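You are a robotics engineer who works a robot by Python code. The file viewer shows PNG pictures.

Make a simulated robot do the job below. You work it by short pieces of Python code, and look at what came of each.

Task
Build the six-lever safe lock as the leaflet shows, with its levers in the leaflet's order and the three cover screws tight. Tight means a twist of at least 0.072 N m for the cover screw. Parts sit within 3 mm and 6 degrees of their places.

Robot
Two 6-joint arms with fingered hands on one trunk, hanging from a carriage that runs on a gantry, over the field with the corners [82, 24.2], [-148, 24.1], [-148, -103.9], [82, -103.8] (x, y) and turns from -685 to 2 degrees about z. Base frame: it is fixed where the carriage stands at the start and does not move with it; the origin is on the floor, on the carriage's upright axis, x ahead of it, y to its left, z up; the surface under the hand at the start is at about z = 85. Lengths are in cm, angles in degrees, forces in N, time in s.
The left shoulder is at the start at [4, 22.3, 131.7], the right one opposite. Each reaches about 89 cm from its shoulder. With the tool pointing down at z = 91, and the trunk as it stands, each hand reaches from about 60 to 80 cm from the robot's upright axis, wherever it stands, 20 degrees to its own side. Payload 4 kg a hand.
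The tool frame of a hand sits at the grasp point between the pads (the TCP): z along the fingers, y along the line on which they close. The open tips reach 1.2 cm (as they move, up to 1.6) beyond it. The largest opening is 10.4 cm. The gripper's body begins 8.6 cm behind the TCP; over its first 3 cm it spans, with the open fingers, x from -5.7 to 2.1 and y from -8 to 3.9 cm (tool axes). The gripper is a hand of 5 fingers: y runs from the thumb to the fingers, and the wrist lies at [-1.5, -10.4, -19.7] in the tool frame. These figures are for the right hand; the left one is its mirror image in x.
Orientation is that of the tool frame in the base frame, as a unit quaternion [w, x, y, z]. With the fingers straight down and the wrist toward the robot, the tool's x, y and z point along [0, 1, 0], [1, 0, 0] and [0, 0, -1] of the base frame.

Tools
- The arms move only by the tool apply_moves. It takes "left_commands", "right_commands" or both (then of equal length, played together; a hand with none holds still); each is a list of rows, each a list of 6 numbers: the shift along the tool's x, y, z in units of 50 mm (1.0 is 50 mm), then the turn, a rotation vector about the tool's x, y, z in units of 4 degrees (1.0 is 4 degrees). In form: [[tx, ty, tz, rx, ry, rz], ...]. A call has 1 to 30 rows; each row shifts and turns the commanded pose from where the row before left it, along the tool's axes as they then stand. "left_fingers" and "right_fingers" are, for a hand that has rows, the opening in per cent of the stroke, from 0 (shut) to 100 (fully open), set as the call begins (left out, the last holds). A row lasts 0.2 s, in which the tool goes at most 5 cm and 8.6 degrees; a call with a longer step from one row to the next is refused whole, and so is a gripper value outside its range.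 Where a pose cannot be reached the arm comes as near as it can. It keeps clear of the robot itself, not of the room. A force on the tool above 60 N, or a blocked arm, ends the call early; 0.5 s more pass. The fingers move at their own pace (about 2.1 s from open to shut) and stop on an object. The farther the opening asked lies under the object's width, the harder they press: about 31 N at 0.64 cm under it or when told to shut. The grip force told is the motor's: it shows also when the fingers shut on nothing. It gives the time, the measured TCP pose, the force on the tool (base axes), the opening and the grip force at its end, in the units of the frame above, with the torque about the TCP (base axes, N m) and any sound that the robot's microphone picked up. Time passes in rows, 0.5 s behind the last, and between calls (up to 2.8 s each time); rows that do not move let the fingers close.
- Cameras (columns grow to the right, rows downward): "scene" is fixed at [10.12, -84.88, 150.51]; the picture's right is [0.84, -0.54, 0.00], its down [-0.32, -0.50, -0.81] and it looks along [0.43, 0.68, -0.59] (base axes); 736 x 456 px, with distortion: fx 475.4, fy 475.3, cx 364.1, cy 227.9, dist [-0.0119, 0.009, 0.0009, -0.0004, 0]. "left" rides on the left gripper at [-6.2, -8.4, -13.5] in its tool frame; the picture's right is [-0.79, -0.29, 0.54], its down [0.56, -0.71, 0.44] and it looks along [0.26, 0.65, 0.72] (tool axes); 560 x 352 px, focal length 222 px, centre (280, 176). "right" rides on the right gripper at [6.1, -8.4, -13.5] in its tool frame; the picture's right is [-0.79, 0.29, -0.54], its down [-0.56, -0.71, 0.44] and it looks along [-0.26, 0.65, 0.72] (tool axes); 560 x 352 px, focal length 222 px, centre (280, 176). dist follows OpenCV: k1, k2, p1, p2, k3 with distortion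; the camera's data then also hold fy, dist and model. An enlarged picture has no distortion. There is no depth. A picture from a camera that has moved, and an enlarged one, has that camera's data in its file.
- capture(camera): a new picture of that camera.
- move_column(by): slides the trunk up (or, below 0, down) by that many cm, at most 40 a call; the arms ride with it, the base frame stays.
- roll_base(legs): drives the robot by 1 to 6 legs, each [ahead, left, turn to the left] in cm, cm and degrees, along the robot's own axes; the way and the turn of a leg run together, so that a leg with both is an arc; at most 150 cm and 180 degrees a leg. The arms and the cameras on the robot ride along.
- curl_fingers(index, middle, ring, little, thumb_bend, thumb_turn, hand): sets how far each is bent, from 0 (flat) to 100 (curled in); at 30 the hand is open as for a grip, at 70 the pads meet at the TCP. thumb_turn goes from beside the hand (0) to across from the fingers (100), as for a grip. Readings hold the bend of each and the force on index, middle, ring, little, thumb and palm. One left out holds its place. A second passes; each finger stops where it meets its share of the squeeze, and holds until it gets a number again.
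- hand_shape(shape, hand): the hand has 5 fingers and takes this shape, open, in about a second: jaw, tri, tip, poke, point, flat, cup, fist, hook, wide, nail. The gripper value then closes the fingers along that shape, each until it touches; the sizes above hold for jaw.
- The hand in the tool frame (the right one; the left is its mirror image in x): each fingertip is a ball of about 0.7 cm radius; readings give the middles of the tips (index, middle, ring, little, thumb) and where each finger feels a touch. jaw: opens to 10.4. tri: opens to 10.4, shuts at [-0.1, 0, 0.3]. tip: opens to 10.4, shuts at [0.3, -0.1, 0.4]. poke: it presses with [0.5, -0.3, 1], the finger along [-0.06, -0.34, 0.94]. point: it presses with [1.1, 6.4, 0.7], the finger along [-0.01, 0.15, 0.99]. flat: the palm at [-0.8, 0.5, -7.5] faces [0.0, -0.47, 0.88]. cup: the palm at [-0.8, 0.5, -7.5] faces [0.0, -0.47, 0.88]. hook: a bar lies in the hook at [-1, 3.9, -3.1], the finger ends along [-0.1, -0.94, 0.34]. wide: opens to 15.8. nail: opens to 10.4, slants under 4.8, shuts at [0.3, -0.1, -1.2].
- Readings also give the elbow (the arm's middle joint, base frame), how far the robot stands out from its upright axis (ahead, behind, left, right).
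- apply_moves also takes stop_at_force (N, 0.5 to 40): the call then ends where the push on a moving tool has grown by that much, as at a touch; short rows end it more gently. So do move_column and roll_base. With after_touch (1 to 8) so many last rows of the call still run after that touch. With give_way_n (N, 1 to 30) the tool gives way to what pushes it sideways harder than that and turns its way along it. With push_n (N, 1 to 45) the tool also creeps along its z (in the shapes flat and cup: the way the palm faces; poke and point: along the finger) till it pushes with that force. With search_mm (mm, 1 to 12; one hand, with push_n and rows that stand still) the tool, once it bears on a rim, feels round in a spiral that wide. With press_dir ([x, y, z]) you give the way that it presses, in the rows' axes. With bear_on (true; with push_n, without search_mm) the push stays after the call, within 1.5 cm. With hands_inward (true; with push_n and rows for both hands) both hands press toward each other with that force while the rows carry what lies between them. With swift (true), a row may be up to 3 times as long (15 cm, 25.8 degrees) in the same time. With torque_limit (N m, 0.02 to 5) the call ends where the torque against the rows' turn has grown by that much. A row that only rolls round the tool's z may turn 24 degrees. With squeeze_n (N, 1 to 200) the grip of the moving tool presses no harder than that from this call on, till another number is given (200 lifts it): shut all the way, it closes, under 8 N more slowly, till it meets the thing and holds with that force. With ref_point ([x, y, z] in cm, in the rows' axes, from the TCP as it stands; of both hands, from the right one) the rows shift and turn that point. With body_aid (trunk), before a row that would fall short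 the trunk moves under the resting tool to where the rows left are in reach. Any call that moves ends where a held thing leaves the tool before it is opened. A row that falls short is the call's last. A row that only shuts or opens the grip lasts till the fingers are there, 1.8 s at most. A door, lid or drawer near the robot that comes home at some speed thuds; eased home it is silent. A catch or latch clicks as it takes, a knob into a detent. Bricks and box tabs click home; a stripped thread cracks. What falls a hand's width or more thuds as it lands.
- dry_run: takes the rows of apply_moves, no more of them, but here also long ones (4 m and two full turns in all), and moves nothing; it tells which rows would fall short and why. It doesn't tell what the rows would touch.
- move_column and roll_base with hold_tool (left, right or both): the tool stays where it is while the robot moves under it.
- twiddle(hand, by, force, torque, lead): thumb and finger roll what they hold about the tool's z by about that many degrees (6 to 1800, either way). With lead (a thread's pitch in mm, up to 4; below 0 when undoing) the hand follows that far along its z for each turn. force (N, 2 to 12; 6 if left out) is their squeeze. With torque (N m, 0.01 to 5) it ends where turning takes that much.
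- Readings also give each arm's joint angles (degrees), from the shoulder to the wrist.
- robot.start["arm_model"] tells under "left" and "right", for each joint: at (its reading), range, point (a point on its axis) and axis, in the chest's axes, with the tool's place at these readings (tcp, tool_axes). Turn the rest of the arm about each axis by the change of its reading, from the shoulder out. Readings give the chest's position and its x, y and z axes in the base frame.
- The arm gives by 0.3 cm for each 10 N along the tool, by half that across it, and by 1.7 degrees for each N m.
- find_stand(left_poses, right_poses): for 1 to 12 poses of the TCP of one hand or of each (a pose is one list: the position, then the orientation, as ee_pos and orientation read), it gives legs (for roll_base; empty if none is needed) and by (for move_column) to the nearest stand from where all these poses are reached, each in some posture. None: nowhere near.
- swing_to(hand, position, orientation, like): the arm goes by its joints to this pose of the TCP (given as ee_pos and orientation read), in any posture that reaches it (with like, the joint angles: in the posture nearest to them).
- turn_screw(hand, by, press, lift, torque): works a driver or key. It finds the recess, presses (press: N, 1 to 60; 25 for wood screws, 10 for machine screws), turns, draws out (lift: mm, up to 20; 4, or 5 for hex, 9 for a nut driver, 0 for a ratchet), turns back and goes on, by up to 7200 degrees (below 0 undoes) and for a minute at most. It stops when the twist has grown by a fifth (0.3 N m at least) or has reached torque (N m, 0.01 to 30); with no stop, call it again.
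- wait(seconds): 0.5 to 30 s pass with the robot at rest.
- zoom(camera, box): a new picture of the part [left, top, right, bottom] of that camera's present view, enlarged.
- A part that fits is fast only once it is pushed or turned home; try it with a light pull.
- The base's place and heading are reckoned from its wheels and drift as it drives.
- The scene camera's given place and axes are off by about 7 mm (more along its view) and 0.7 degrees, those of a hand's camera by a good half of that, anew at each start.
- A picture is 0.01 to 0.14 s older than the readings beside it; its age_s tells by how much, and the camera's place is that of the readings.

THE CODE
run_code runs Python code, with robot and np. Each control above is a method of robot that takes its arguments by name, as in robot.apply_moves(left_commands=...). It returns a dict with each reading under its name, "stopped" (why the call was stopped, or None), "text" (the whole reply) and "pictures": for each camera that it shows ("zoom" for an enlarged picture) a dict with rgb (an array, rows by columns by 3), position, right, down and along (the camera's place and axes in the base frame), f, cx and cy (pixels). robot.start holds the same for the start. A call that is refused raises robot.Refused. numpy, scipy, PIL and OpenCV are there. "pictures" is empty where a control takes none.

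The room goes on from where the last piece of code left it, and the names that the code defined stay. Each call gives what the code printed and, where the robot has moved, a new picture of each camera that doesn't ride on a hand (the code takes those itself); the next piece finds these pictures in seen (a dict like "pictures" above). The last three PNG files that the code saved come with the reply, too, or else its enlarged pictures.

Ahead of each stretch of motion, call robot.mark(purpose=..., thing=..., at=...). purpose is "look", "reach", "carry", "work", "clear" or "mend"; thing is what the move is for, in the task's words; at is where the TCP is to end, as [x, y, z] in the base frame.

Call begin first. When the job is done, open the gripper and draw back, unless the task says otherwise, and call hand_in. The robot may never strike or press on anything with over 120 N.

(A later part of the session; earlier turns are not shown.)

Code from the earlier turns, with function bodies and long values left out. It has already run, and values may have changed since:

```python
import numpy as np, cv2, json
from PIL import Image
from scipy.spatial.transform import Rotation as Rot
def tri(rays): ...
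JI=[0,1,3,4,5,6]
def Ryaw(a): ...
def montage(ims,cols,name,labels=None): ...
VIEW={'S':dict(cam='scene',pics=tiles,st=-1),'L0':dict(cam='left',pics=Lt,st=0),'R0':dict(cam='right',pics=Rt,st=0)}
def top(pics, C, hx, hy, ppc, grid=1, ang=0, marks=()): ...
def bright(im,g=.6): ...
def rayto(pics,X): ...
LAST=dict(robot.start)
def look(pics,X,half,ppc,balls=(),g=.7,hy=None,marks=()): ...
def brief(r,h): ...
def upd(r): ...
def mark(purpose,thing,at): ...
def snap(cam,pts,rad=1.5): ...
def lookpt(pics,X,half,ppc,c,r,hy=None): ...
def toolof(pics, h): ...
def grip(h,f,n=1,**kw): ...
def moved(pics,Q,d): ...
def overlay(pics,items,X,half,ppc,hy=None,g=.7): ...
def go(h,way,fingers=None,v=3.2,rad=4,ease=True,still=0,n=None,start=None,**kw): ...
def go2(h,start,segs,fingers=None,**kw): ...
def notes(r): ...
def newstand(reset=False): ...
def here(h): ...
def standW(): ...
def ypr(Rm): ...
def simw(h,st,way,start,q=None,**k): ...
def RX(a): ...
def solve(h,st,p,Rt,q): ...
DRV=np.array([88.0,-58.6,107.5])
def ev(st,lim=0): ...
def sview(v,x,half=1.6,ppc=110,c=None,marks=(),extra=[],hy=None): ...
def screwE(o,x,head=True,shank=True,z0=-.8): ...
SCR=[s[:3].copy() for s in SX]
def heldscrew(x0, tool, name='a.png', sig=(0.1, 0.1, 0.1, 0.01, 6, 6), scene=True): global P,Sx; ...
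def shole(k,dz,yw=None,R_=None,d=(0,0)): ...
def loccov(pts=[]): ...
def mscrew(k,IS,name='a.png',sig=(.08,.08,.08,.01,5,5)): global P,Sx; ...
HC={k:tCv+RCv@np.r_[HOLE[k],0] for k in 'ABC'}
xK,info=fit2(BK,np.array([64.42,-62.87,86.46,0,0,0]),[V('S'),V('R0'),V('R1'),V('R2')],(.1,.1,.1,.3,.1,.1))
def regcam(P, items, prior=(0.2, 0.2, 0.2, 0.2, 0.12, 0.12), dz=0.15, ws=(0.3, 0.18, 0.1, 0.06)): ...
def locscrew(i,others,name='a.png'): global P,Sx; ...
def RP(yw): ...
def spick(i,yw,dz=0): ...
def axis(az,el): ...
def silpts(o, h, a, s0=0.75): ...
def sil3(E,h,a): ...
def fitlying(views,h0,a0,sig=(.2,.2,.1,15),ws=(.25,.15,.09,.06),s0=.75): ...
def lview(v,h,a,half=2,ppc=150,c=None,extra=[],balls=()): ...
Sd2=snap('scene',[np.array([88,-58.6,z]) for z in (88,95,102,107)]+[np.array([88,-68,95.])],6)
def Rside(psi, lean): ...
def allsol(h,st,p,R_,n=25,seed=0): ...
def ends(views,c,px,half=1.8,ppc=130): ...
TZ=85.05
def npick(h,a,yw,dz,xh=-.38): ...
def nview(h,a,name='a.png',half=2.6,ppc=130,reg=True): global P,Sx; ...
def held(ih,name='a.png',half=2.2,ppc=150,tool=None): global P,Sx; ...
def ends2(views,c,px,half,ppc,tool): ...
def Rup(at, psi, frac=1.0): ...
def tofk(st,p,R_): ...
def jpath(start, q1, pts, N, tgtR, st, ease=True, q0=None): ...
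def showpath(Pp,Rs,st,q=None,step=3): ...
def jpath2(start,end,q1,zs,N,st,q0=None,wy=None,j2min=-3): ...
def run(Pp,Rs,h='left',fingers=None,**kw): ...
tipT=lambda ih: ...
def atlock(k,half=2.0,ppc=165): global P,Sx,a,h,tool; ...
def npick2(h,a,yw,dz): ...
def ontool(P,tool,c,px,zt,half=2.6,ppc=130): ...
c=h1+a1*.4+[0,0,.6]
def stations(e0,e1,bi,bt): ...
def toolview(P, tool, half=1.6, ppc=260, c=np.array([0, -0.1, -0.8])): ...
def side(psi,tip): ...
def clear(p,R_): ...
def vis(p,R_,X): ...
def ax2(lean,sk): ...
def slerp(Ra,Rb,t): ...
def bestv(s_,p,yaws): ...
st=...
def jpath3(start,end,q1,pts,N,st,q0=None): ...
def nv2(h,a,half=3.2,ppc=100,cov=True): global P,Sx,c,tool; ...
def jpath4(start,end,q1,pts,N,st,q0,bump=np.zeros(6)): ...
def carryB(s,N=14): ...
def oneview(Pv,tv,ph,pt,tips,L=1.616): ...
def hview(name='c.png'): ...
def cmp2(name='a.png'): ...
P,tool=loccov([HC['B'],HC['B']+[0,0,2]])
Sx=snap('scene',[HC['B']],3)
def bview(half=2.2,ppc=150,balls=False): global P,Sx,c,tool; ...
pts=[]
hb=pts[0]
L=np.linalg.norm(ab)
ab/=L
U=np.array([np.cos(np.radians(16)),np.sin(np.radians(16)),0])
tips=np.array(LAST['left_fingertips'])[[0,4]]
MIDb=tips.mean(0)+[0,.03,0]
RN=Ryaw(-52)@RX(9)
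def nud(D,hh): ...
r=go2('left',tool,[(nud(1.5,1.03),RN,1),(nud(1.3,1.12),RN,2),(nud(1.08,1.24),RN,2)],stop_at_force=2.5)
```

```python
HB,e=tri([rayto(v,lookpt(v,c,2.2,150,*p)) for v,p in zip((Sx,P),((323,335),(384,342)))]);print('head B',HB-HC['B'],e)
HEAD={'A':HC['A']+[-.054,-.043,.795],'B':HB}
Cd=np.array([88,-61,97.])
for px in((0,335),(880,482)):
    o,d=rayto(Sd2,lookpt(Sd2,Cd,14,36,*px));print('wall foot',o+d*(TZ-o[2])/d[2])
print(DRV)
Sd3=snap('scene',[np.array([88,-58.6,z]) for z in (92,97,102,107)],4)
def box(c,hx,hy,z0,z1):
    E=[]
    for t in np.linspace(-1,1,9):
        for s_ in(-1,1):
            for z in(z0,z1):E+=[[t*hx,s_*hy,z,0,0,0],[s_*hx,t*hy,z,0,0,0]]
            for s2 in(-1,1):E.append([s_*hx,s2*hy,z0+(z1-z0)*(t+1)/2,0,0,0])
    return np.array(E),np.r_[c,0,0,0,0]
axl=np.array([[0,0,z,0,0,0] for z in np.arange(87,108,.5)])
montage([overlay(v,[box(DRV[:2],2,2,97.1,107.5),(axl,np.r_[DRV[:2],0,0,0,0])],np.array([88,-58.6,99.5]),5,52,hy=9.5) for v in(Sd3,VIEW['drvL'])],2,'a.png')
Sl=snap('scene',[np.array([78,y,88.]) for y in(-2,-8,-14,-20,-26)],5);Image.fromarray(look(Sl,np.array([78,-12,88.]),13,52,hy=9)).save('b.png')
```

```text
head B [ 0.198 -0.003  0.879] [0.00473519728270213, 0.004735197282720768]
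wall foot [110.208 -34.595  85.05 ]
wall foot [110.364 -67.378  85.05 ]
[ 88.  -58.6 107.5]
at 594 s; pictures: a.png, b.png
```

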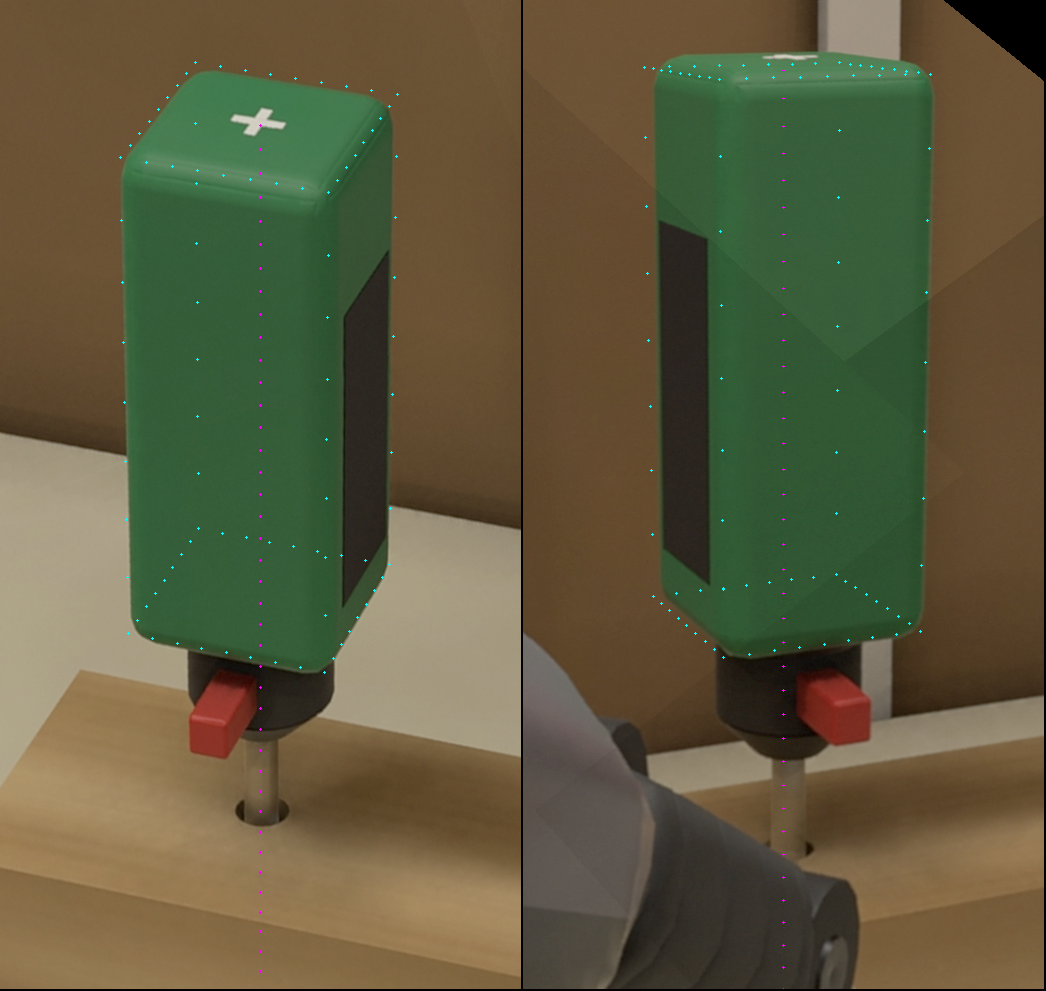

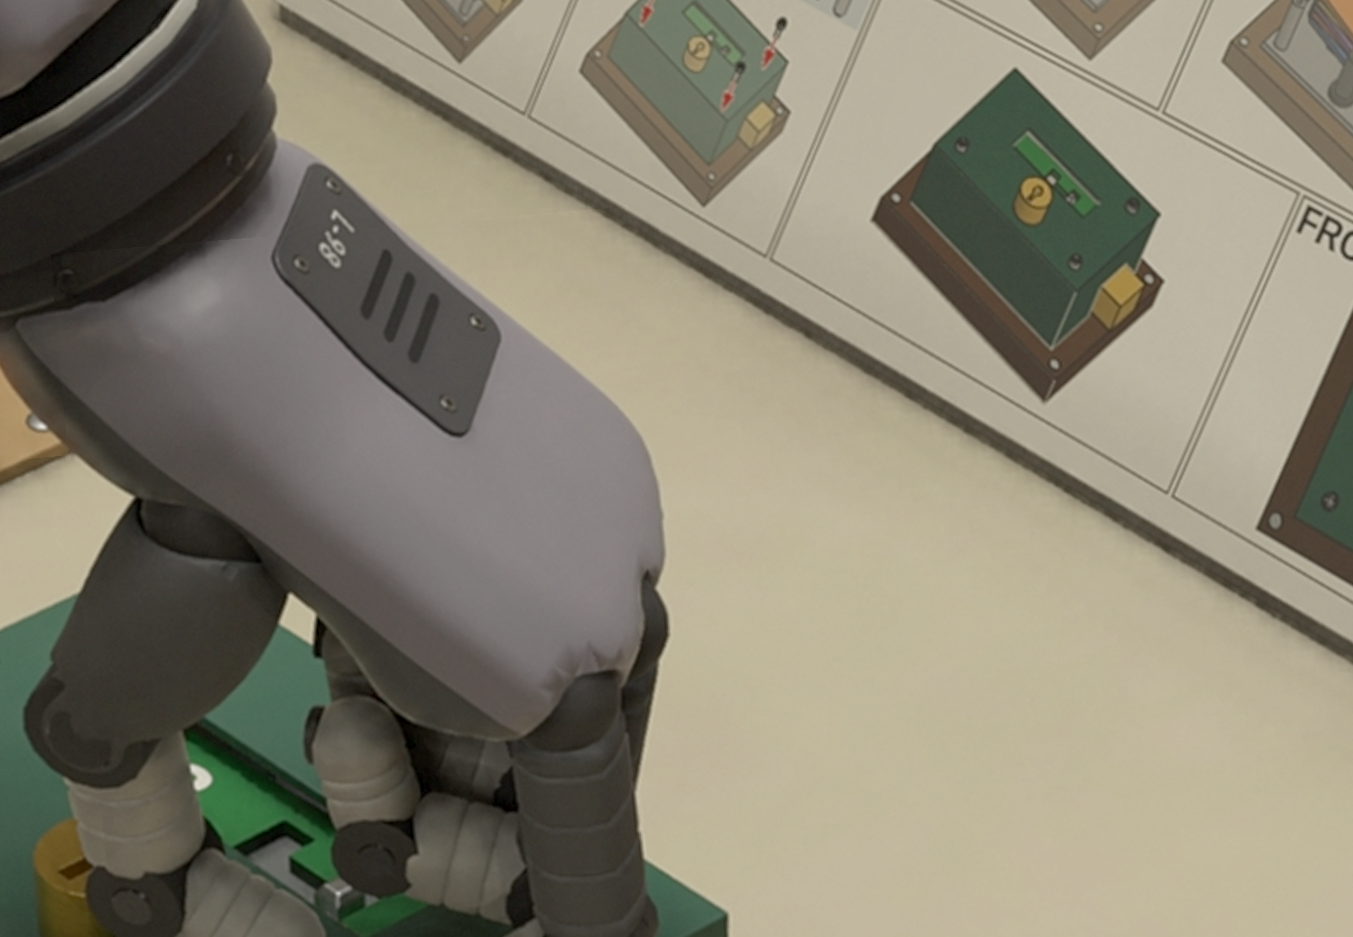

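```python
st=standW();print(st,np.array(LAST['left_joint angles'])[JI])
for Z in(152.1,157,162):
    s_=np.r_[st[:3],Z];print('Z',Z)
    for nm,p,yws in(('drv low',np.array([88,-58.3,101.]),(0,)),('drv high',np.array([88,-58.3,110.]),(0,)),('screw',SCR[2]+[0,0,14],(-60,-40,-20,0)),('C',HC['C']+[0,0,15],(-20,0,20,40)),('B',HC['B']+[0,0,15],(0,20,40,60)),('A',HC['A']+[0,0,15],(20,40,60,80))):
        o=[]
        for yw in yws:
            q,m=solve('left',s_,p,Ryaw(yw),np.array([-15,11,90,-20,-60,yw+60.]));o.append((yw,round(m),q.round().astype(int).tolist()))
        print(' ',nm,*o)
```

```text
[ 10.021 -32.047 -55.043 152.14 ] [-42.1  35.3 105.8  18.4 -34.6  20.7]
Z 152.1
  drv low (0, -9, [56, 12, 3, -33, -37, 70])
  drv high (0, 33, [44, 13, 44, -19, -64, 52])
  screw (-60, 27, [5, 17, 93, 20, -61, -5]) (-40, 21, [5, 11, 92, 0, -61, 17]) (-20, 15, [7, 5, 88, -17, -65, 39]) (0, 12, [11, 2, 82, -30, -72, 59])
  C (-20, -9, [-58, 63, 125, -12, -52, 101]) (0, 13, [-53, 58, 128, -5, -70, 106]) (20, 17, [-37, 39, 127, -6, -90, 99]) (40, 10, [-26, 31, 123, -8, -105, 105])
  B (0, 10, [-49, 31, 134, -17, -75, 84]) (20, 12, [-38, 20, 132, -22, -91, 87]) (40, 10, [-29, 15, 128, -24, -105, 97]) (60, -9, [-22, 14, 124, -22, -115, 111])
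  A (20, -9, [-64, 58, 136, -17, -79, 137]) (40, -9, [-66, 65, 136, 1, -89, 154]) (60, 1, [-65, 67, 137, 18, -96, 168]) (80, -9, [-57, 69, 135, 36, -101, 172])
Z 157
  drv low (0, -9, [43, 11, 22, -25, -40, 64])
  drv high (0, 29, [46, 12, 31, -22, -54, 57])
  screw (-60, 25, [6, 15, 84, 20, -53, -8]) (-40, 19, [5, 9, 83, -1, -52, 18]) (-20, 15, [7, 5, 79, -19, -56, 42]) (0, 12, [11, 2, 73, -32, -64, 64])
  C (-20, 14, [-52, 51, 117, -11, -47, 88]) (0, 24, [-42, 39, 119, -10, -66, 88]) (20, 26, [-33, 30, 118, -13, -82, 94]) (40, 18, [-25, 25, 114, -14, -97, 104])
  B (0, 19, [-45, 23, 125, -21, -67, 80]) (20, 21, [-37, 15, 123, -25, -82, 88]) (40, 19, [-30, 12, 120, -26, -96, 99]) (60, 5, [-23, 11, 116, -23, -110, 113])
  A (20, 0, [-66, 44, 124, -18, -69, 123]) (40, 10, [-56, 38, 125, -10, -85, 127]) (60, 15, [-48, 37, 125, 0, -100, 138]) (80, 5, [-43, 40, 124, 14, -110, 156])
Z 162
  drv low (0, -9, [39, 10, 22, -24, -36, 64])
  drv high (0, -9, [53, 12, 7, -31, -38, 68])
  screw (-60, 23, [8, 13, 72, 21, -45, -13]) (-40, 18, [7, 8, 71, -3, -43, 18]) (-20, 14, [9, 4, 66, -22, -46, 47]) (0, 12, [13, 2, 60, -35, -55, 71])
  C (-20, 23, [-43, 37, 108, -11, -43, 73]) (0, 29, [-37, 30, 109, -15, -59, 83]) (20, 34, [-30, 24, 107, -17, -74, 92]) (40, 27, [-23, 20, 104, -18, -88, 104])
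  B (0, 24, [-42, 18, 114, -24, -59, 79]) (20, 22, [-35, 12, 113, -28, -74, 90]) (40, 20, [-29, 10, 110, -28, -88, 102]) (60, 14, [-22, 9, 107, -24, -101, 116])
  A (20, 10, [-56, 32, 114, -22, -63, 113]) (40, 17, [-49, 28, 115, -16, -79, 120]) (60, 22, [-42, 27, 114, -8, -93, 131]) (80, 11, [-37, 30, 113, 4, -104, 147])
at 594 s; pictures: none, as the robot has not moved
```

```python
RD=Ryaw(0);pD=np.array([88,-58.6,110.3])-RD@np.array([-.25,-.05,0])
mark('reach','electric driver',pD-[0,0,9.2])
s=tool;w=[(s[0]+[.8,.3,4],Ryaw(-50)@RX(7),-50),(np.array([70,-38,106.]),Ryaw(-25),-25),(np.array([84,-54,111.]),Ryaw(-3),-3),(pD,RD,0)]
print(simw('left',st,w,s))
r=go('left',w,start=s,v=3.4,rad=5)
if not r['stopped']:
    r=upd(robot.hand_shape(shape='tri',hand='left'));print(r['left_fingertips'],r['left_joint angles'])
    Cd=np.array([88,-58.6,106.]);P=moved(snap('left',[Cd,Cd-[0,0,8],Cd+[0,0,4]],4),np.eye(3),np.array([0,0,.15]));tool=toolof(P,'left');print(tool[0],ypr(tool[1]))
    Sx=snap('scene',[Cd,Cd+[0,0,6]],6)
    W=[(tool[0]+tool[1]@np.array(b),.72) for b in LAST['left_fingertips']]
    montage([np.maximum(overlay(v,[box(DRV[:2],2,2,97.1,107.5),(axl,np.r_[DRV[:2],0,0,0,0])],Cd,8,42,hy=9),look(v,Cd,8,42,hy=9,balls=W)) for v in(Sx,P)],2,'a.png')
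```

```text
(array([ 44.,  13.,  45., -19., -65.,  52.]), np.float64(19.0), 33, 15)
t=598.5 left p=[ 88.22 -58.19 110.28] ypr=[-0.1 -0.  -0.3] F=[-0.1, 0.4, -0.6] T=[-0.01, 0.0, -0.03] open=0.36 grip=0.1 ff=[0.1, 0.0, 0.2, 0.0, 0.1, 0.1] stop=None

[[-1.11, 5.69, 0.32], [0.96, 5.4, 0.39], [2.6, -0.78, -5.5], [4.18, -0.94, -6.19], [-0.04, -5.78, 0.23]] [43.9, 13.5, 0.0, 45.3, -18.4, -64.6, 52.1]
[ 88.165 -58.208 110.394] [-0.08  -0.244 -0.581]
at 600 s; pictures: scene, a.png
```

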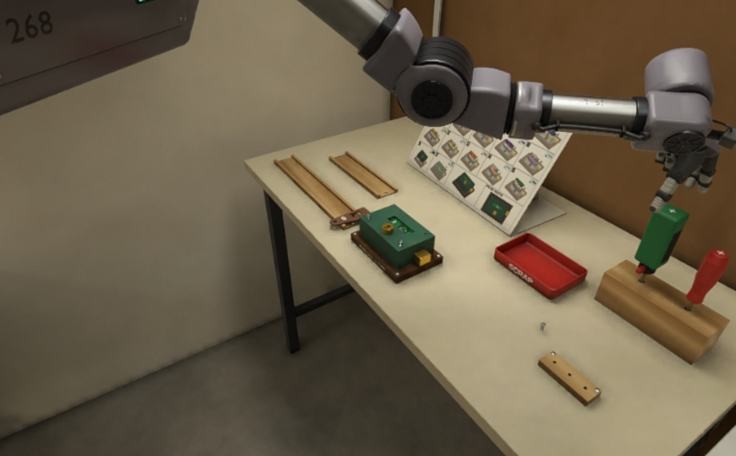

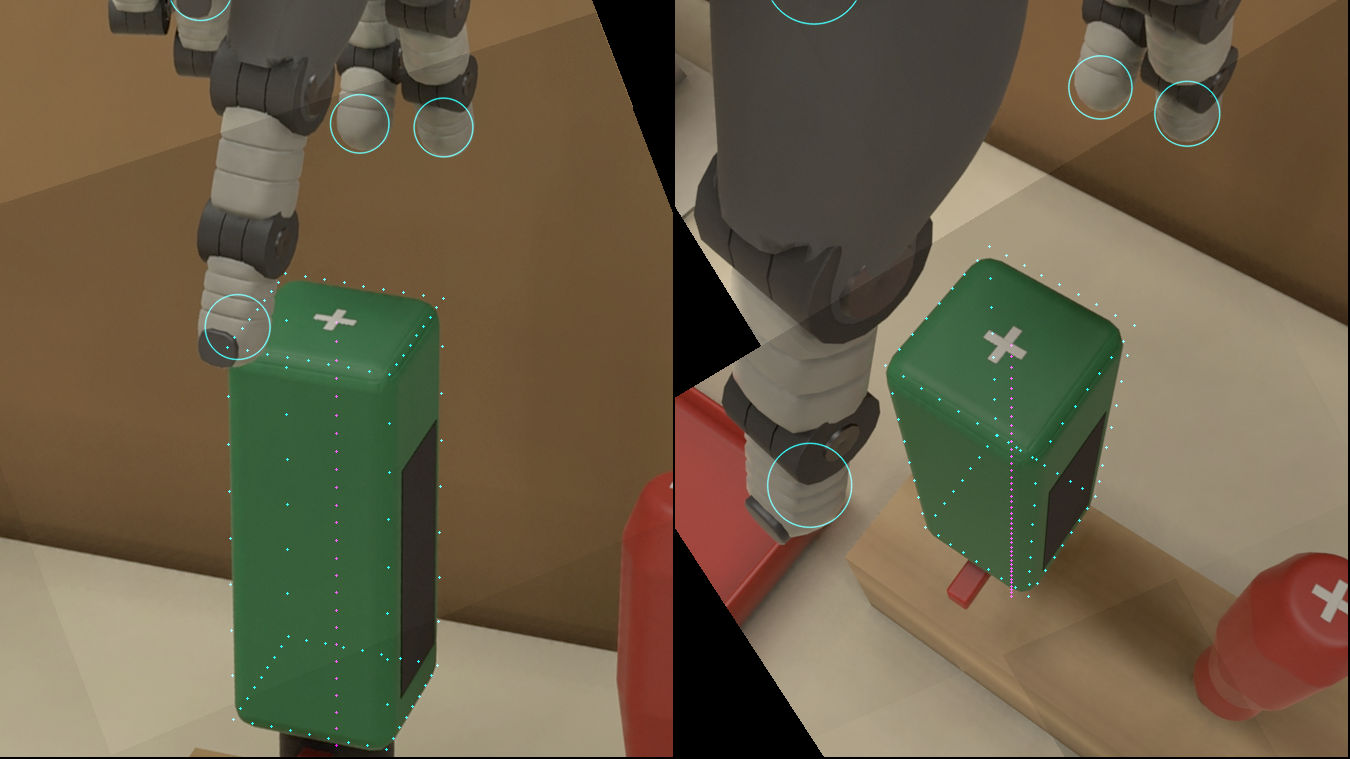

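```python
r=go2('left',tool,[(tool[0]+[-.22,.03,-3],Ryaw(0),4)],fingers=62,stop_at_force=4)
if not r['stopped']:
    r=upd(robot.move_column(by=-6.8,stop_at_force=3));brief(r,'left');print(notes(r),r['left_fingertips'],r.get('left_touch'),r['chest position'])
newstand();print(standW())
Cd=np.array([88,-58.6,103.]);P=moved(snap('left',[Cd,Cd-[0,0,8],Cd+[0,0,4]],4),np.eye(3),np.array([0,0,.15]));tool=toolof(P,'left');print(tool[0],ypr(tool[1]))
Sx=snap('scene',[Cd,Cd+[0,0,6],Cd-[0,0,7]],6)
montage([overlay(v,[box(DRV[:2],2,2,97.1,107.5),(axl,np.r_[DRV[:2],0,0,0,0])],Cd,8,42,hy=10) for v in(Sx,P)],2,'a.png')
```

```text
t=601.2 left p=[ 87.83 -58.19 107.3 ] ypr=[-0.2  0.   0.2] F=[-0.3, -0.2, -0.5] T=[0.02, 0.01, 0.02] open=6.47 grip=0.0 ff=[0.0, 0.1, 0.0, 0.0, 0.0, 0.1] stop=None
t=606.0 left p=[ 87.92 -58.12 100.45] ypr=[-0.2  0.   0.2] F=[0.4, 0.0, 0.2] T=[0.02, 0.0, -0.01] open=6.53 grip=0.1 ff=[0.0, 0.0, 0.0, 0.0, 0.0, 0.1] stop=None
[] [[-0.85, 3.91, 0.37], [1.03, 4.03, 0.31], [2.65, -0.69, -5.48], [4.18, -0.94, -6.19], [0.04, -4.03, 0.31]] None [10.1, -31.95, 145.26]
[ 10.071 -32.057 -55.043 145.26 ]
[ 87.957 -58.095 100.465] [-0.037  0.025  0.081]
at 606 s; pictures: scene, a.png
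```

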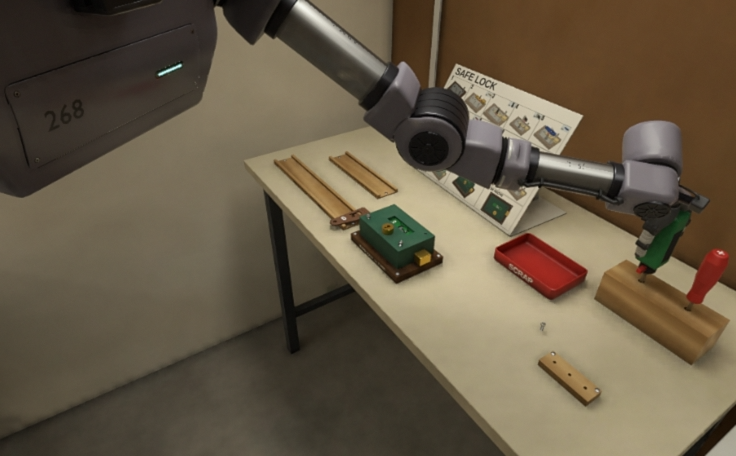

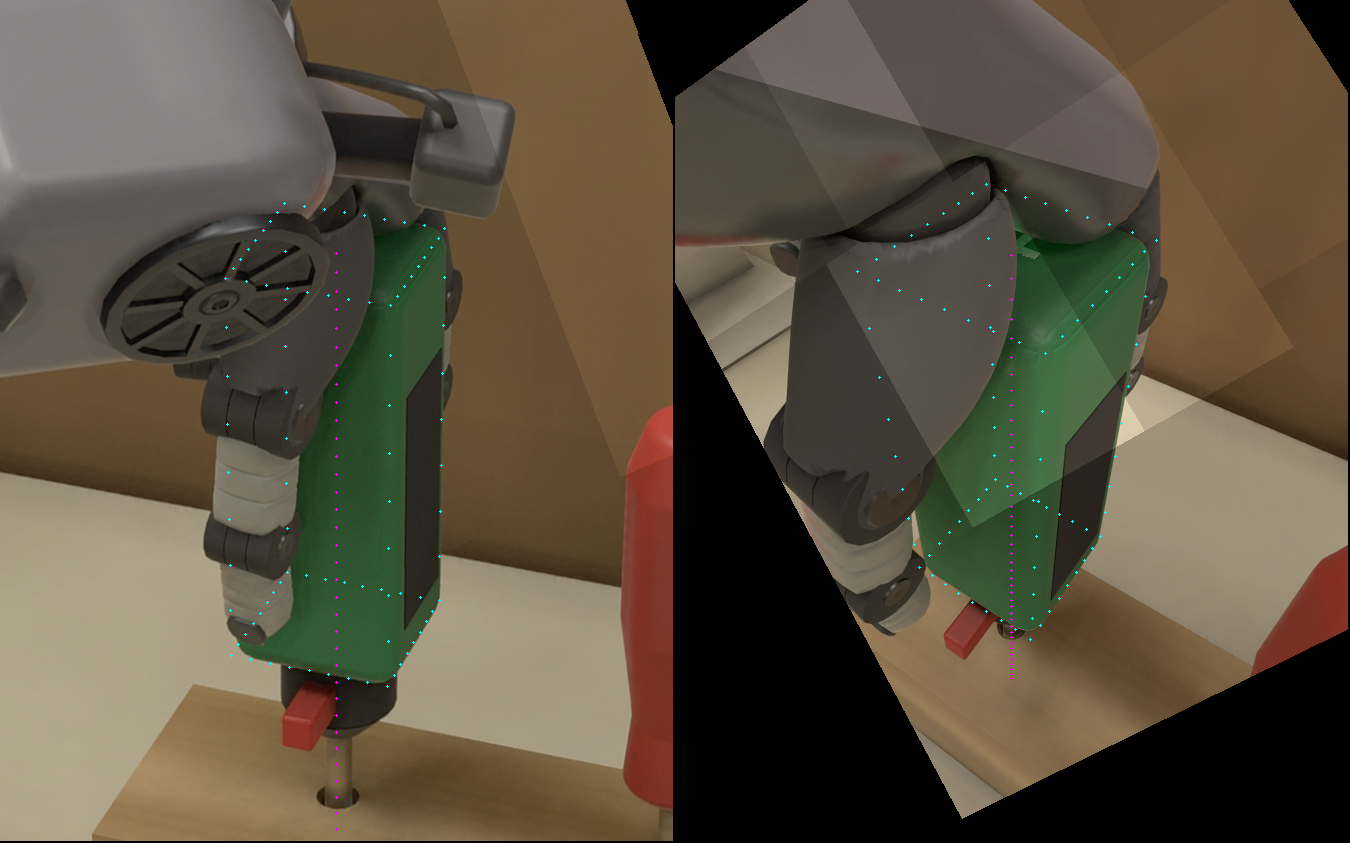

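```python
r=go2('left',tool,[(tool[0]+[0,-.22,-.1],tool[1],1),(tool[0]+[0,-.22,-.45],tool[1],2)],fingers=46,stop_at_force=2.5);print(r.get('left_touch'))
mark('work','electric driver',r['left_ee_pos'])
r=grip('left',0,6,squeeze_n=200);print(r.get('left_touch'))
P=moved(snap('left',[Cd,Cd-[0,0,8],Cd+[0,0,4]],4),np.eye(3),np.array([0,0,.15]));tool=toolof(P,'left');print(tool[0],ypr(tool[1]))
Sx=snap('scene',[Cd,Cd+[0,0,6],Cd-[0,0,7]],6)
montage([overlay(v,[box(DRV[:2],2,2,97.1,107.5),(axl,np.r_[DRV[:2],0,0,0,0])],Cd,8,42,hy=10) for v in(Sx,P)],2,'a.png')
PICK=dict(raw=(np.array(r['left_ee_pos']),r['left_orientation']),tool=tool,q=r['left_joint angles'],st=standW())
```

```text
t=607.4 left p=[ 88.03 -58.25 100.35] ypr=[-0.2 -0.1  0.1] F=[0.5, -0.4, 1.0] T=[-0.02, -0.06, -0.06] open=4.33 grip=3.4 ff=[1.1, 0.7, 0.0, 0.0, 1.2, 1.5] stop=stopped in row 3 (left hand): the force on the tool changed by as much as was asked; the commanded pose now lies on the row's line, as far along as the tool got
stopped in row 3 (left hand): the force on the tool changed by as much as was asked; the commanded pose now lies on the row's line, as far along as the tool got
[[-0.73, 2.21, 0.35], [1.01, 2.19, 0.38], None, None, [-0.87, -1.99, -6.99]]
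t=608.9 left p=[ 88.04 -58.3  100.36] ypr=[-0.2  0.1  0.2] F=[0.4, 0.3, 1.7] T=[-0.03, -0.08, 0.03] open=3.26 grip=31.5 ff=[15.7, 15.2, 0.0, 0.0, 30.2, 1.1] stop=None
tips [[-0.76, 2.58, 0.41], [1.03, 2.57, 0.45], [2.65, -0.4, -6.5], [4.29, -0.68, -7.01], [0.01, -2.43, 0.33]]
[[-0.79, 2.2, 0.43], [0.99, 2.19, 0.39], None, None, [0.03, -1.9, 0.33]]
[ 87.848 -58.403 100.312] [0.028 0.078 0.306]
at 609 s; pictures: scene, a.png
```

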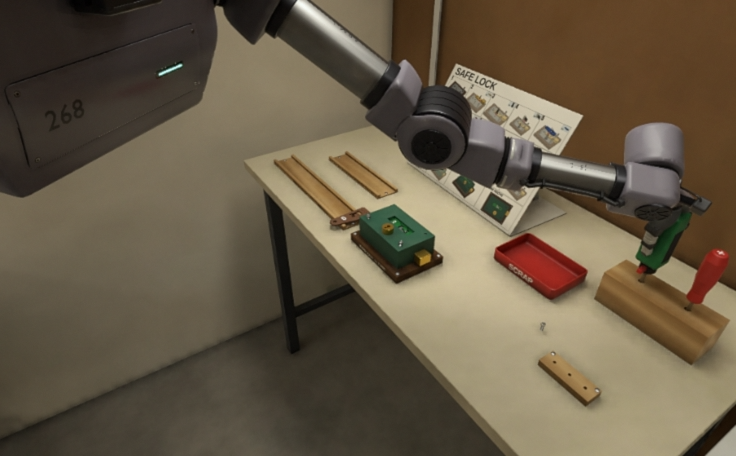

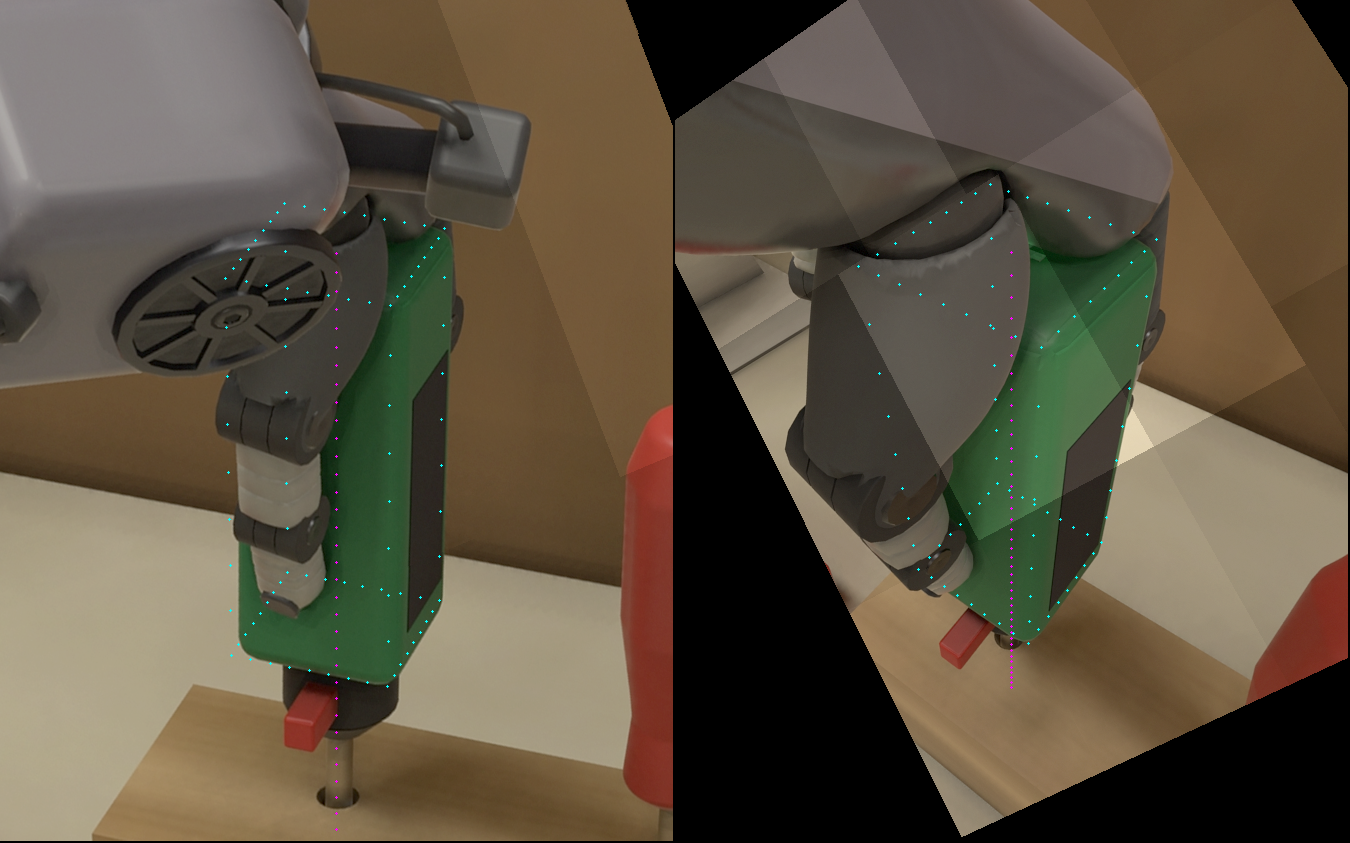

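```python
mark('carry','electric driver',np.array(r['left_ee_pos'])+[0,0,16.2])
r=upd(robot.move_column(by=16.2));brief(r,'left');print(notes(r),r['chest position'],r['trunk travel left (down, up)'],r.get('left_touch'));newstand();st=standW();print(st)
t=here('left');Cd=t[0]+[0,-.2,-11]
P=moved(snap('left',[Cd,Cd+[0,0,4]],4),np.eye(3),np.array([0,0,.15]));tool=toolof(P,'left');print(tool[0],ypr(tool[1]))
Sx=snap('scene',[Cd,Cd+[0,0,5]],5)
montage([look(v,Cd,5,66) for v in(Sx,P)],2,'a.png')
```

```text
t=611.5 left p=[ 87.77 -58.32 116.54] ypr=[0.  0.3 0.5] F=[-0.1, 0.1, -3.9] T=[-0.01, -0.01, 0.02] open=3.2 grip=31.5 ff=[15.2, 15.0, 0.0, 0.0, 30.4, 0.2] stop=None
[] [10.14, -32.04, 161.58] [-78.8, 1.2] [[-0.79, 2.1, 0.48], [1.02, 2.09, 0.39], None, None, [0.05, -2.11, 0.3]]
[ 10.112 -32.147 -55.043 161.58 ]
[ 87.759 -58.301 116.362] [-0.073  0.164  0.332]
at 611 s; pictures: scene, a.png
```

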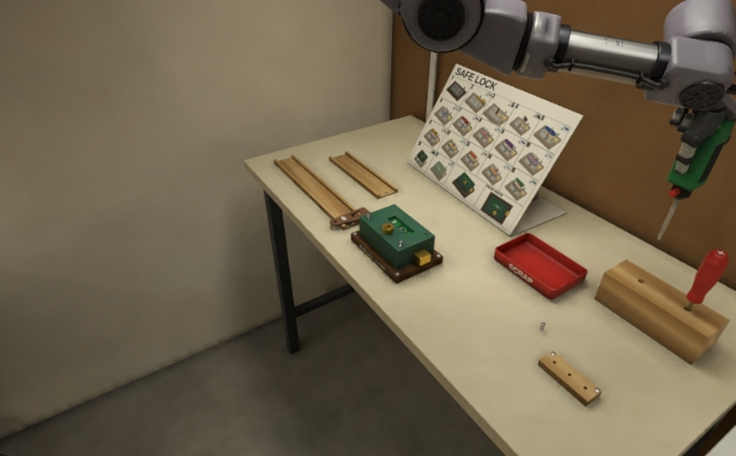

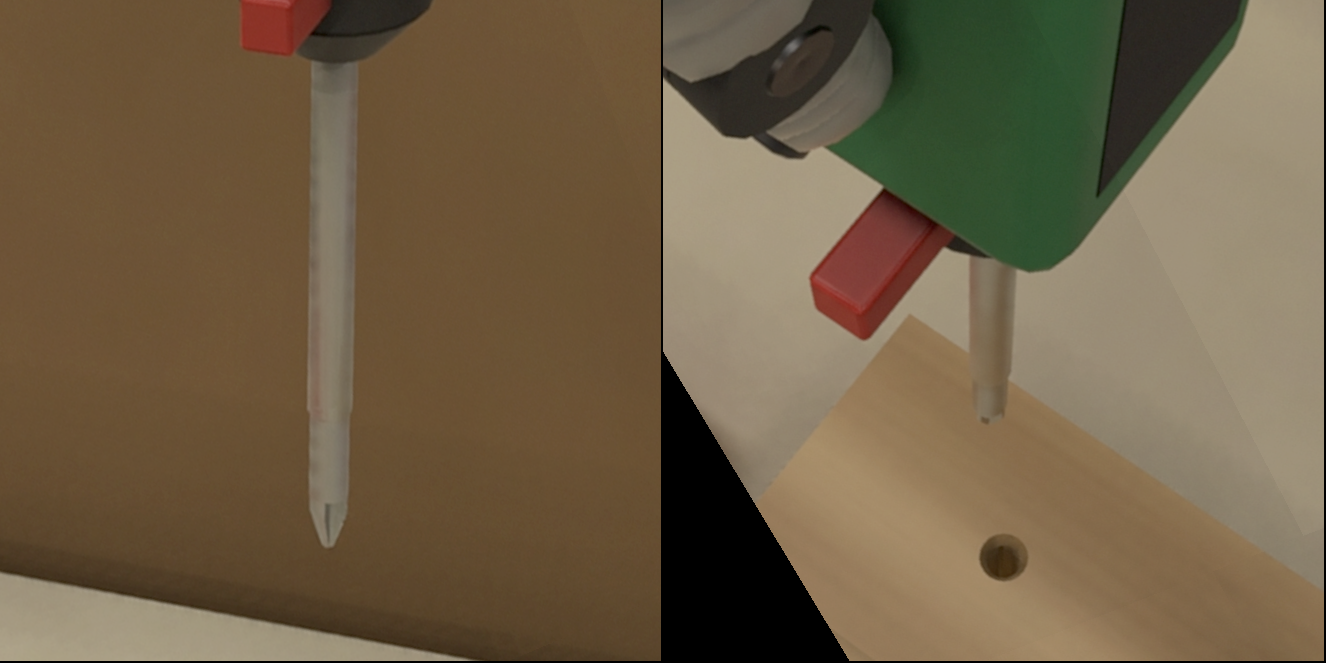

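```python
T,e=tri([rayto(v,lookpt(v,Cd,5,66,*p)) for v,p in zip((Sx,P),((328,547),(326,419)))]);print(T,e,(T-tool[0])@tool[1])
def lineax(views,c,half,ppc,pxs):
    ns=[]
    for v,(p1_,p2_) in zip(views,pxs):
        d1=rayto(v,lookpt(v,c,half,ppc,*p1_))[1];d2=rayto(v,lookpt(v,c,half,ppc,*p2_))[1];ns.append(np.cross(d1,d2))
    a=np.cross(*ns);return a/np.linalg.norm(a)*-np.sign(a[2])
ax=lineax((Sx,P),Cd,5,66,(((335,62),(328.5,500)),((330,262),(327,400))));print(ax,ax@tool[1])
DT=(T-tool[0])@tool[1];DA=ax@tool[1]
montage([look(v,T,1.2,250,marks=[T]) for v in(Sx,P)],2,'a.png')
for yw in(-60,-40,-20,0):print(yw,solve('left',st,SCR[2]+[0,0,.6]-Ryaw(yw)@DT,Ryaw(yw),np.array([7,8,71,-3,-43,yw+58.])))
```

```text
[ 87.683 -58.525 101.578] [0.01111150506620192, 0.011111505066219942] [-0.309 -0.033 14.783]
[ 0.007  0.016 -1.   ] [0.01 0.01 1.  ]
-60 (array([  7.021,  13.913,  76.721,  20.508, -47.597, -10.994]), np.float64(23.913273393115187))
-40 (array([  6.151,   9.054,  75.663,  -1.545, -46.177,  17.684]), np.float64(19.053902998023197))
-20 (array([  7.56 ,   4.922,  71.775, -20.644, -50.165,  44.916]), np.float64(14.922222956251593))
0 (array([ 11.147,   1.781,  65.813, -33.162, -58.517,  68.073]), np.float64(12.010465559094762))
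at 611 s; pictures: a.png
```

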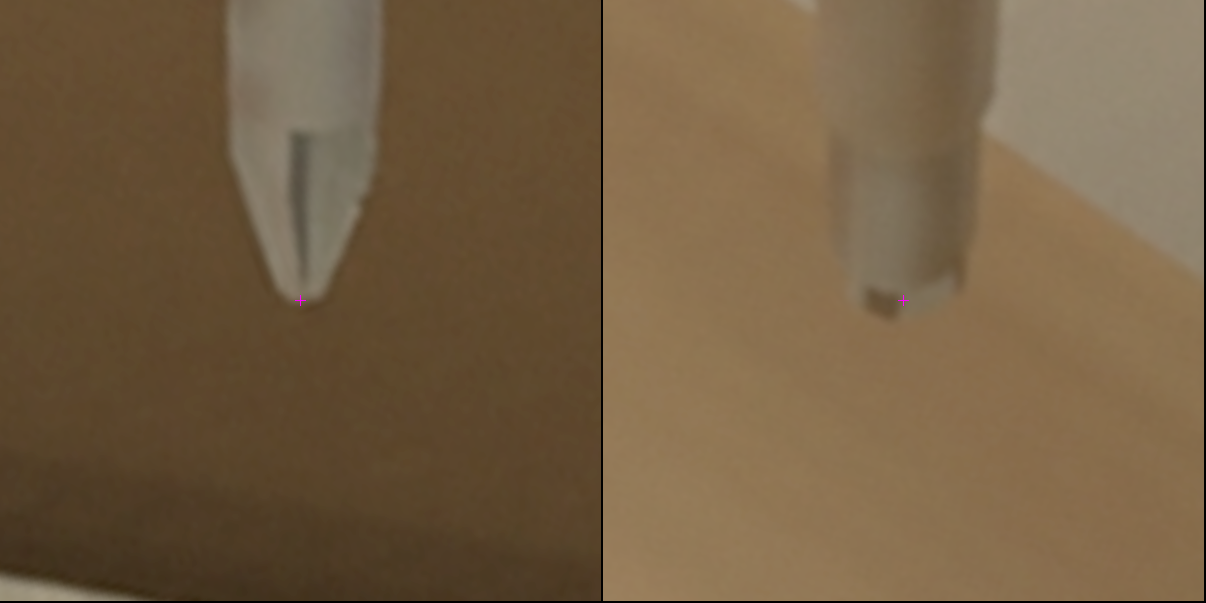

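```python
Sx=snap('scene',[SCR[2]],2)
ims=[top(v,SCR[2],.7,.7,300,grid=0) for v in(Sx,VIEW['lying2'][1],VIEW['lying']['P'])]
montage([bright(i,.6) for i in ims],3,'a.png')
```

```text
at 611 s; pictures: a.png
```

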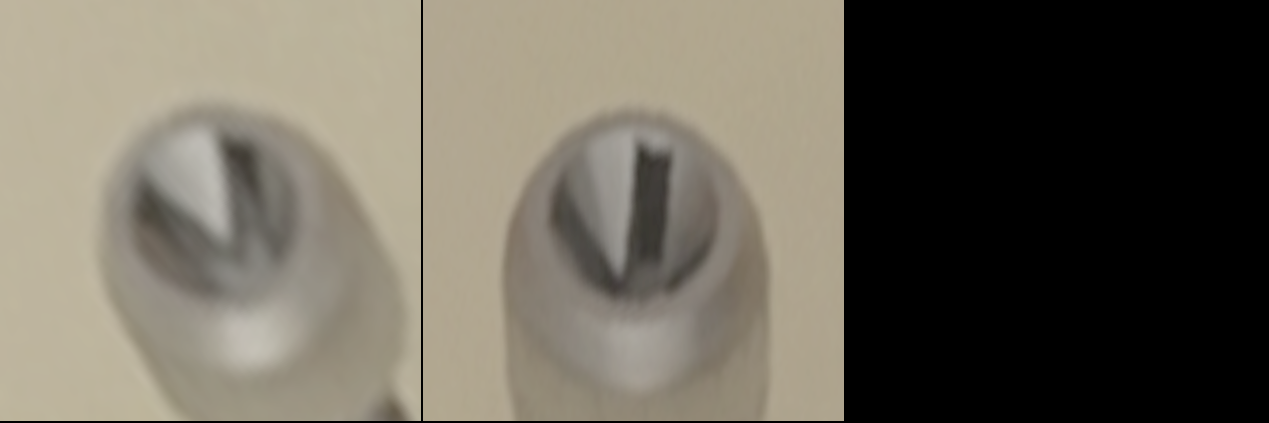

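```python
def Rdrv(yw):
    ax=np.cross(DA,[0,0,1.]);return Ryaw(yw)@Rot.from_rotvec(ax).as_matrix()
def dpose(X,yw):
    R_=Rdrv(yw);return np.array(X)-R_@DT,R_
print(Rdrv(-20)@DA)
p,R_=dpose(SCR[2]+[0,0,1.5],-20);mark('reach','cover screw',p-[0,0,1.8])
r=go('left',[(p+[3,-1,6],Rdrv(-17),-17),(p,R_,-20)],start=tool,v=2.6,rad=4);print(r.get('left_touch'))
def dview(X,half=1.5,ppc=220,reg='blk',up=.6):
    global P,Sx,tool,c
    c=np.array(X)+[0,0,up]
    if reg=='blk':
        P=snap('left',[X,c+[0,0,2]]+[xK[:3]+[0,y,0] for y in(-3.5,0,3.5)],2.5);P=moved(P,np.eye(3),np.array([0,0,.15]));tool=toolof(P,'left')
    else:P,tool=loccov([X,c+[0,0,2]])
    Sx=snap('scene',[c],3);T=tool[0]+tool[1]@DT;print('tip by hand pose',T-X)
    montage([look(v,c,half,ppc,marks=[T,X]) for v in(Sx,P)],2,'a.png')
dview(SCR[2],1.8,180,up=1)
```

```text
[ 0.  0. -1.]
t=614.4 left p=[ 69.79 -52.84 103.15] ypr=[-19.8   0.8  -0.8] F=[0.1, 0.0, -3.5] T=[0.0, -0.01, 0.03] open=3.19 grip=30.8 ff=[15.2, 15.0, 0.1, 0.1, 30.3, 0.2] stop=None

[[-0.78, 2.16, 0.39], [0.99, 2.14, 0.4], None, None, [0.06, -2.07, 0.28]]
tip by hand pose [-0.136 -0.164  1.58 ]
at 614 s; pictures: scene, a.png
```

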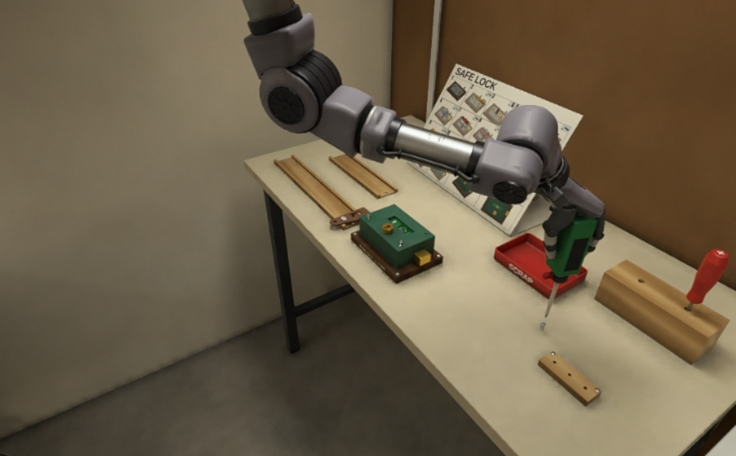

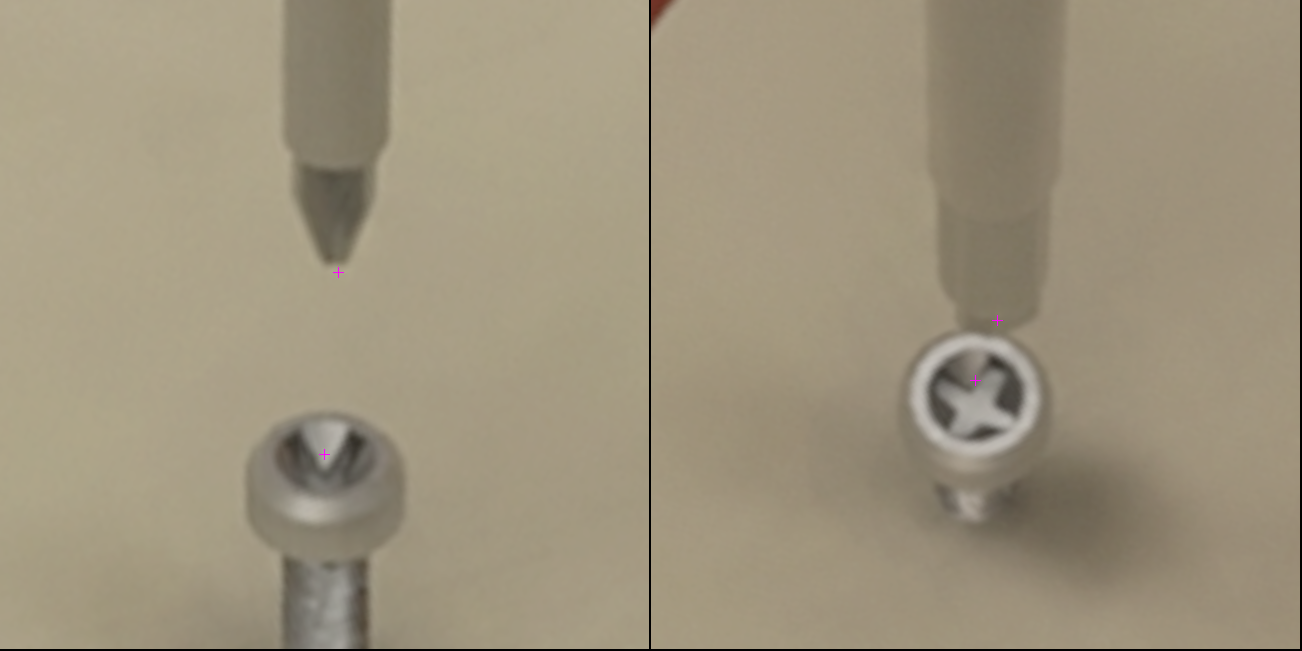

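```python
def rel(pt,ph,half,ppc):
    T,e1=tri([rayto(v,lookpt(v,c,half,ppc,*p)) for v,p in zip((Sx,P),pt)]);H,e2=tri([rayto(v,lookpt(v,c,half,ppc,*p)) for v,p in zip((Sx,P),ph)]);print('tip-head',T-H,np.round([e1[0],e2[0]],2),'head',H);return T-H
d=rel(((336,260),(342,320)),((325,453),(324,394)),1.8,180)
r=go2('left',tool,[(tool[0]-d+[0,0,.6],tool[1],2),(tool[0]-d+[0,0,.3],tool[1],1)])
dview(SCR[2],1.1,300,up=.3)
```

```text
tip-head [-0.07  -0.115  1.582] [0.01 0.02] head [ 69.258 -53.272  87.009]
t=615.5 left p=[ 69.81 -52.78 102.05] ypr=[-19.8   0.8  -0.8] F=[-0.3, -0.8, -2.7] T=[0.02, 0.01, -0.02] open=3.19 grip=31.1 ff=[15.1, 14.9, 0.0, 0.0, 30.2, 0.1] stop=None
tip by hand pose [ 0.103 -0.003  0.515]
at 615 s; pictures: scene, a.png
```

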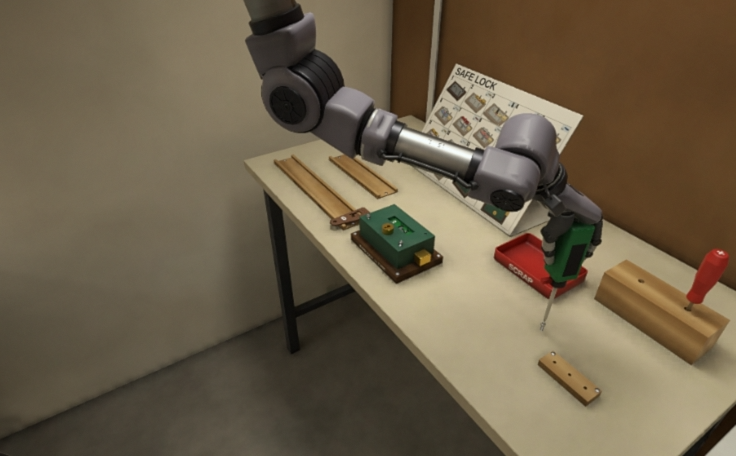

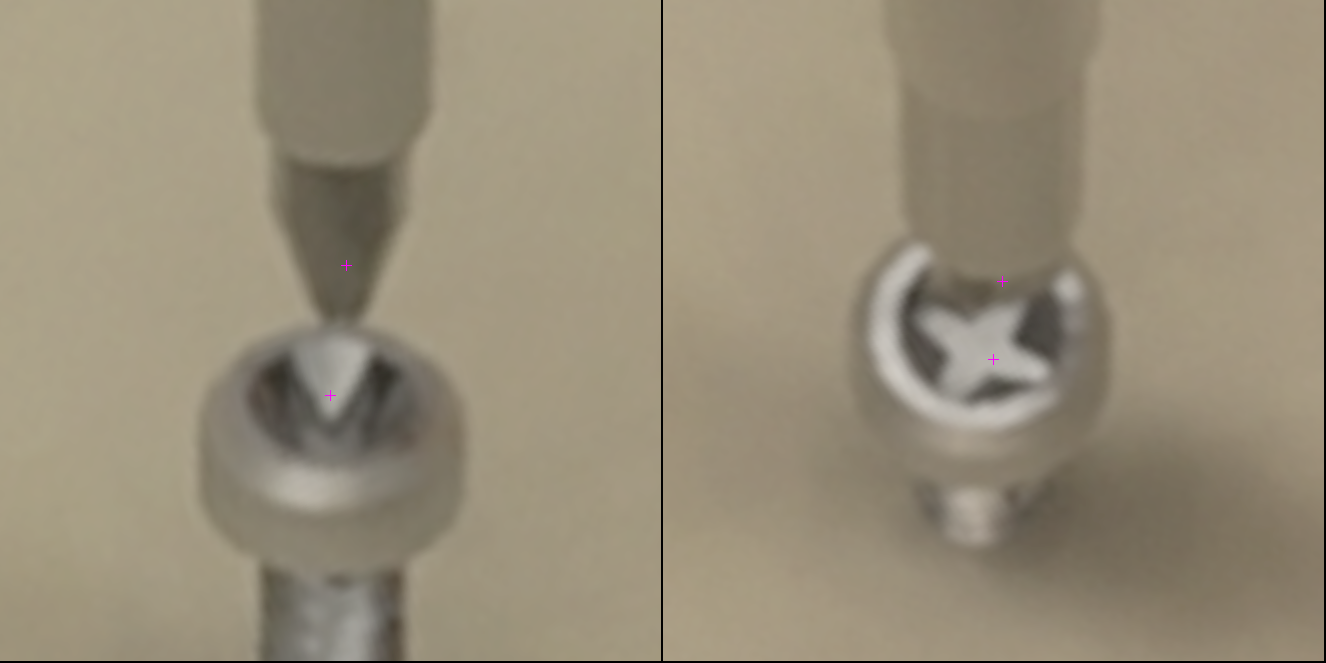

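```python
d=rel(((340,322),(329,282)),((331,394),(317,322)),1.1,300)
r=go2('left',tool,[(tool[0]-d*[.7,.7,1]+[0,0,.05],tool[1],1),(tool[0]-d*[.7,.7,1]+[0,0,-.27],tool[1],2)],stop_at_force=2)
dview(SCR[2],1.5,220,up=-.3)
```

```text
tip-head [ 0.039 -0.023  0.312] [0.01 0.  ] head [ 69.538 -53.135  86.712]
t=616.5 left p=[ 69.82 -52.76 101.38] ypr=[-19.8   0.8  -0.8] F=[0.0, 0.6, -3.8] T=[0.03, -0.04, -0.01] open=3.19 grip=30.6 ff=[15.2, 15.0, 0.0, 0.0, 30.2, 0.3] stop=None
tip by hand pose [-0.006 -0.069 -0.176]
at 617 s; pictures: scene, a.png
```

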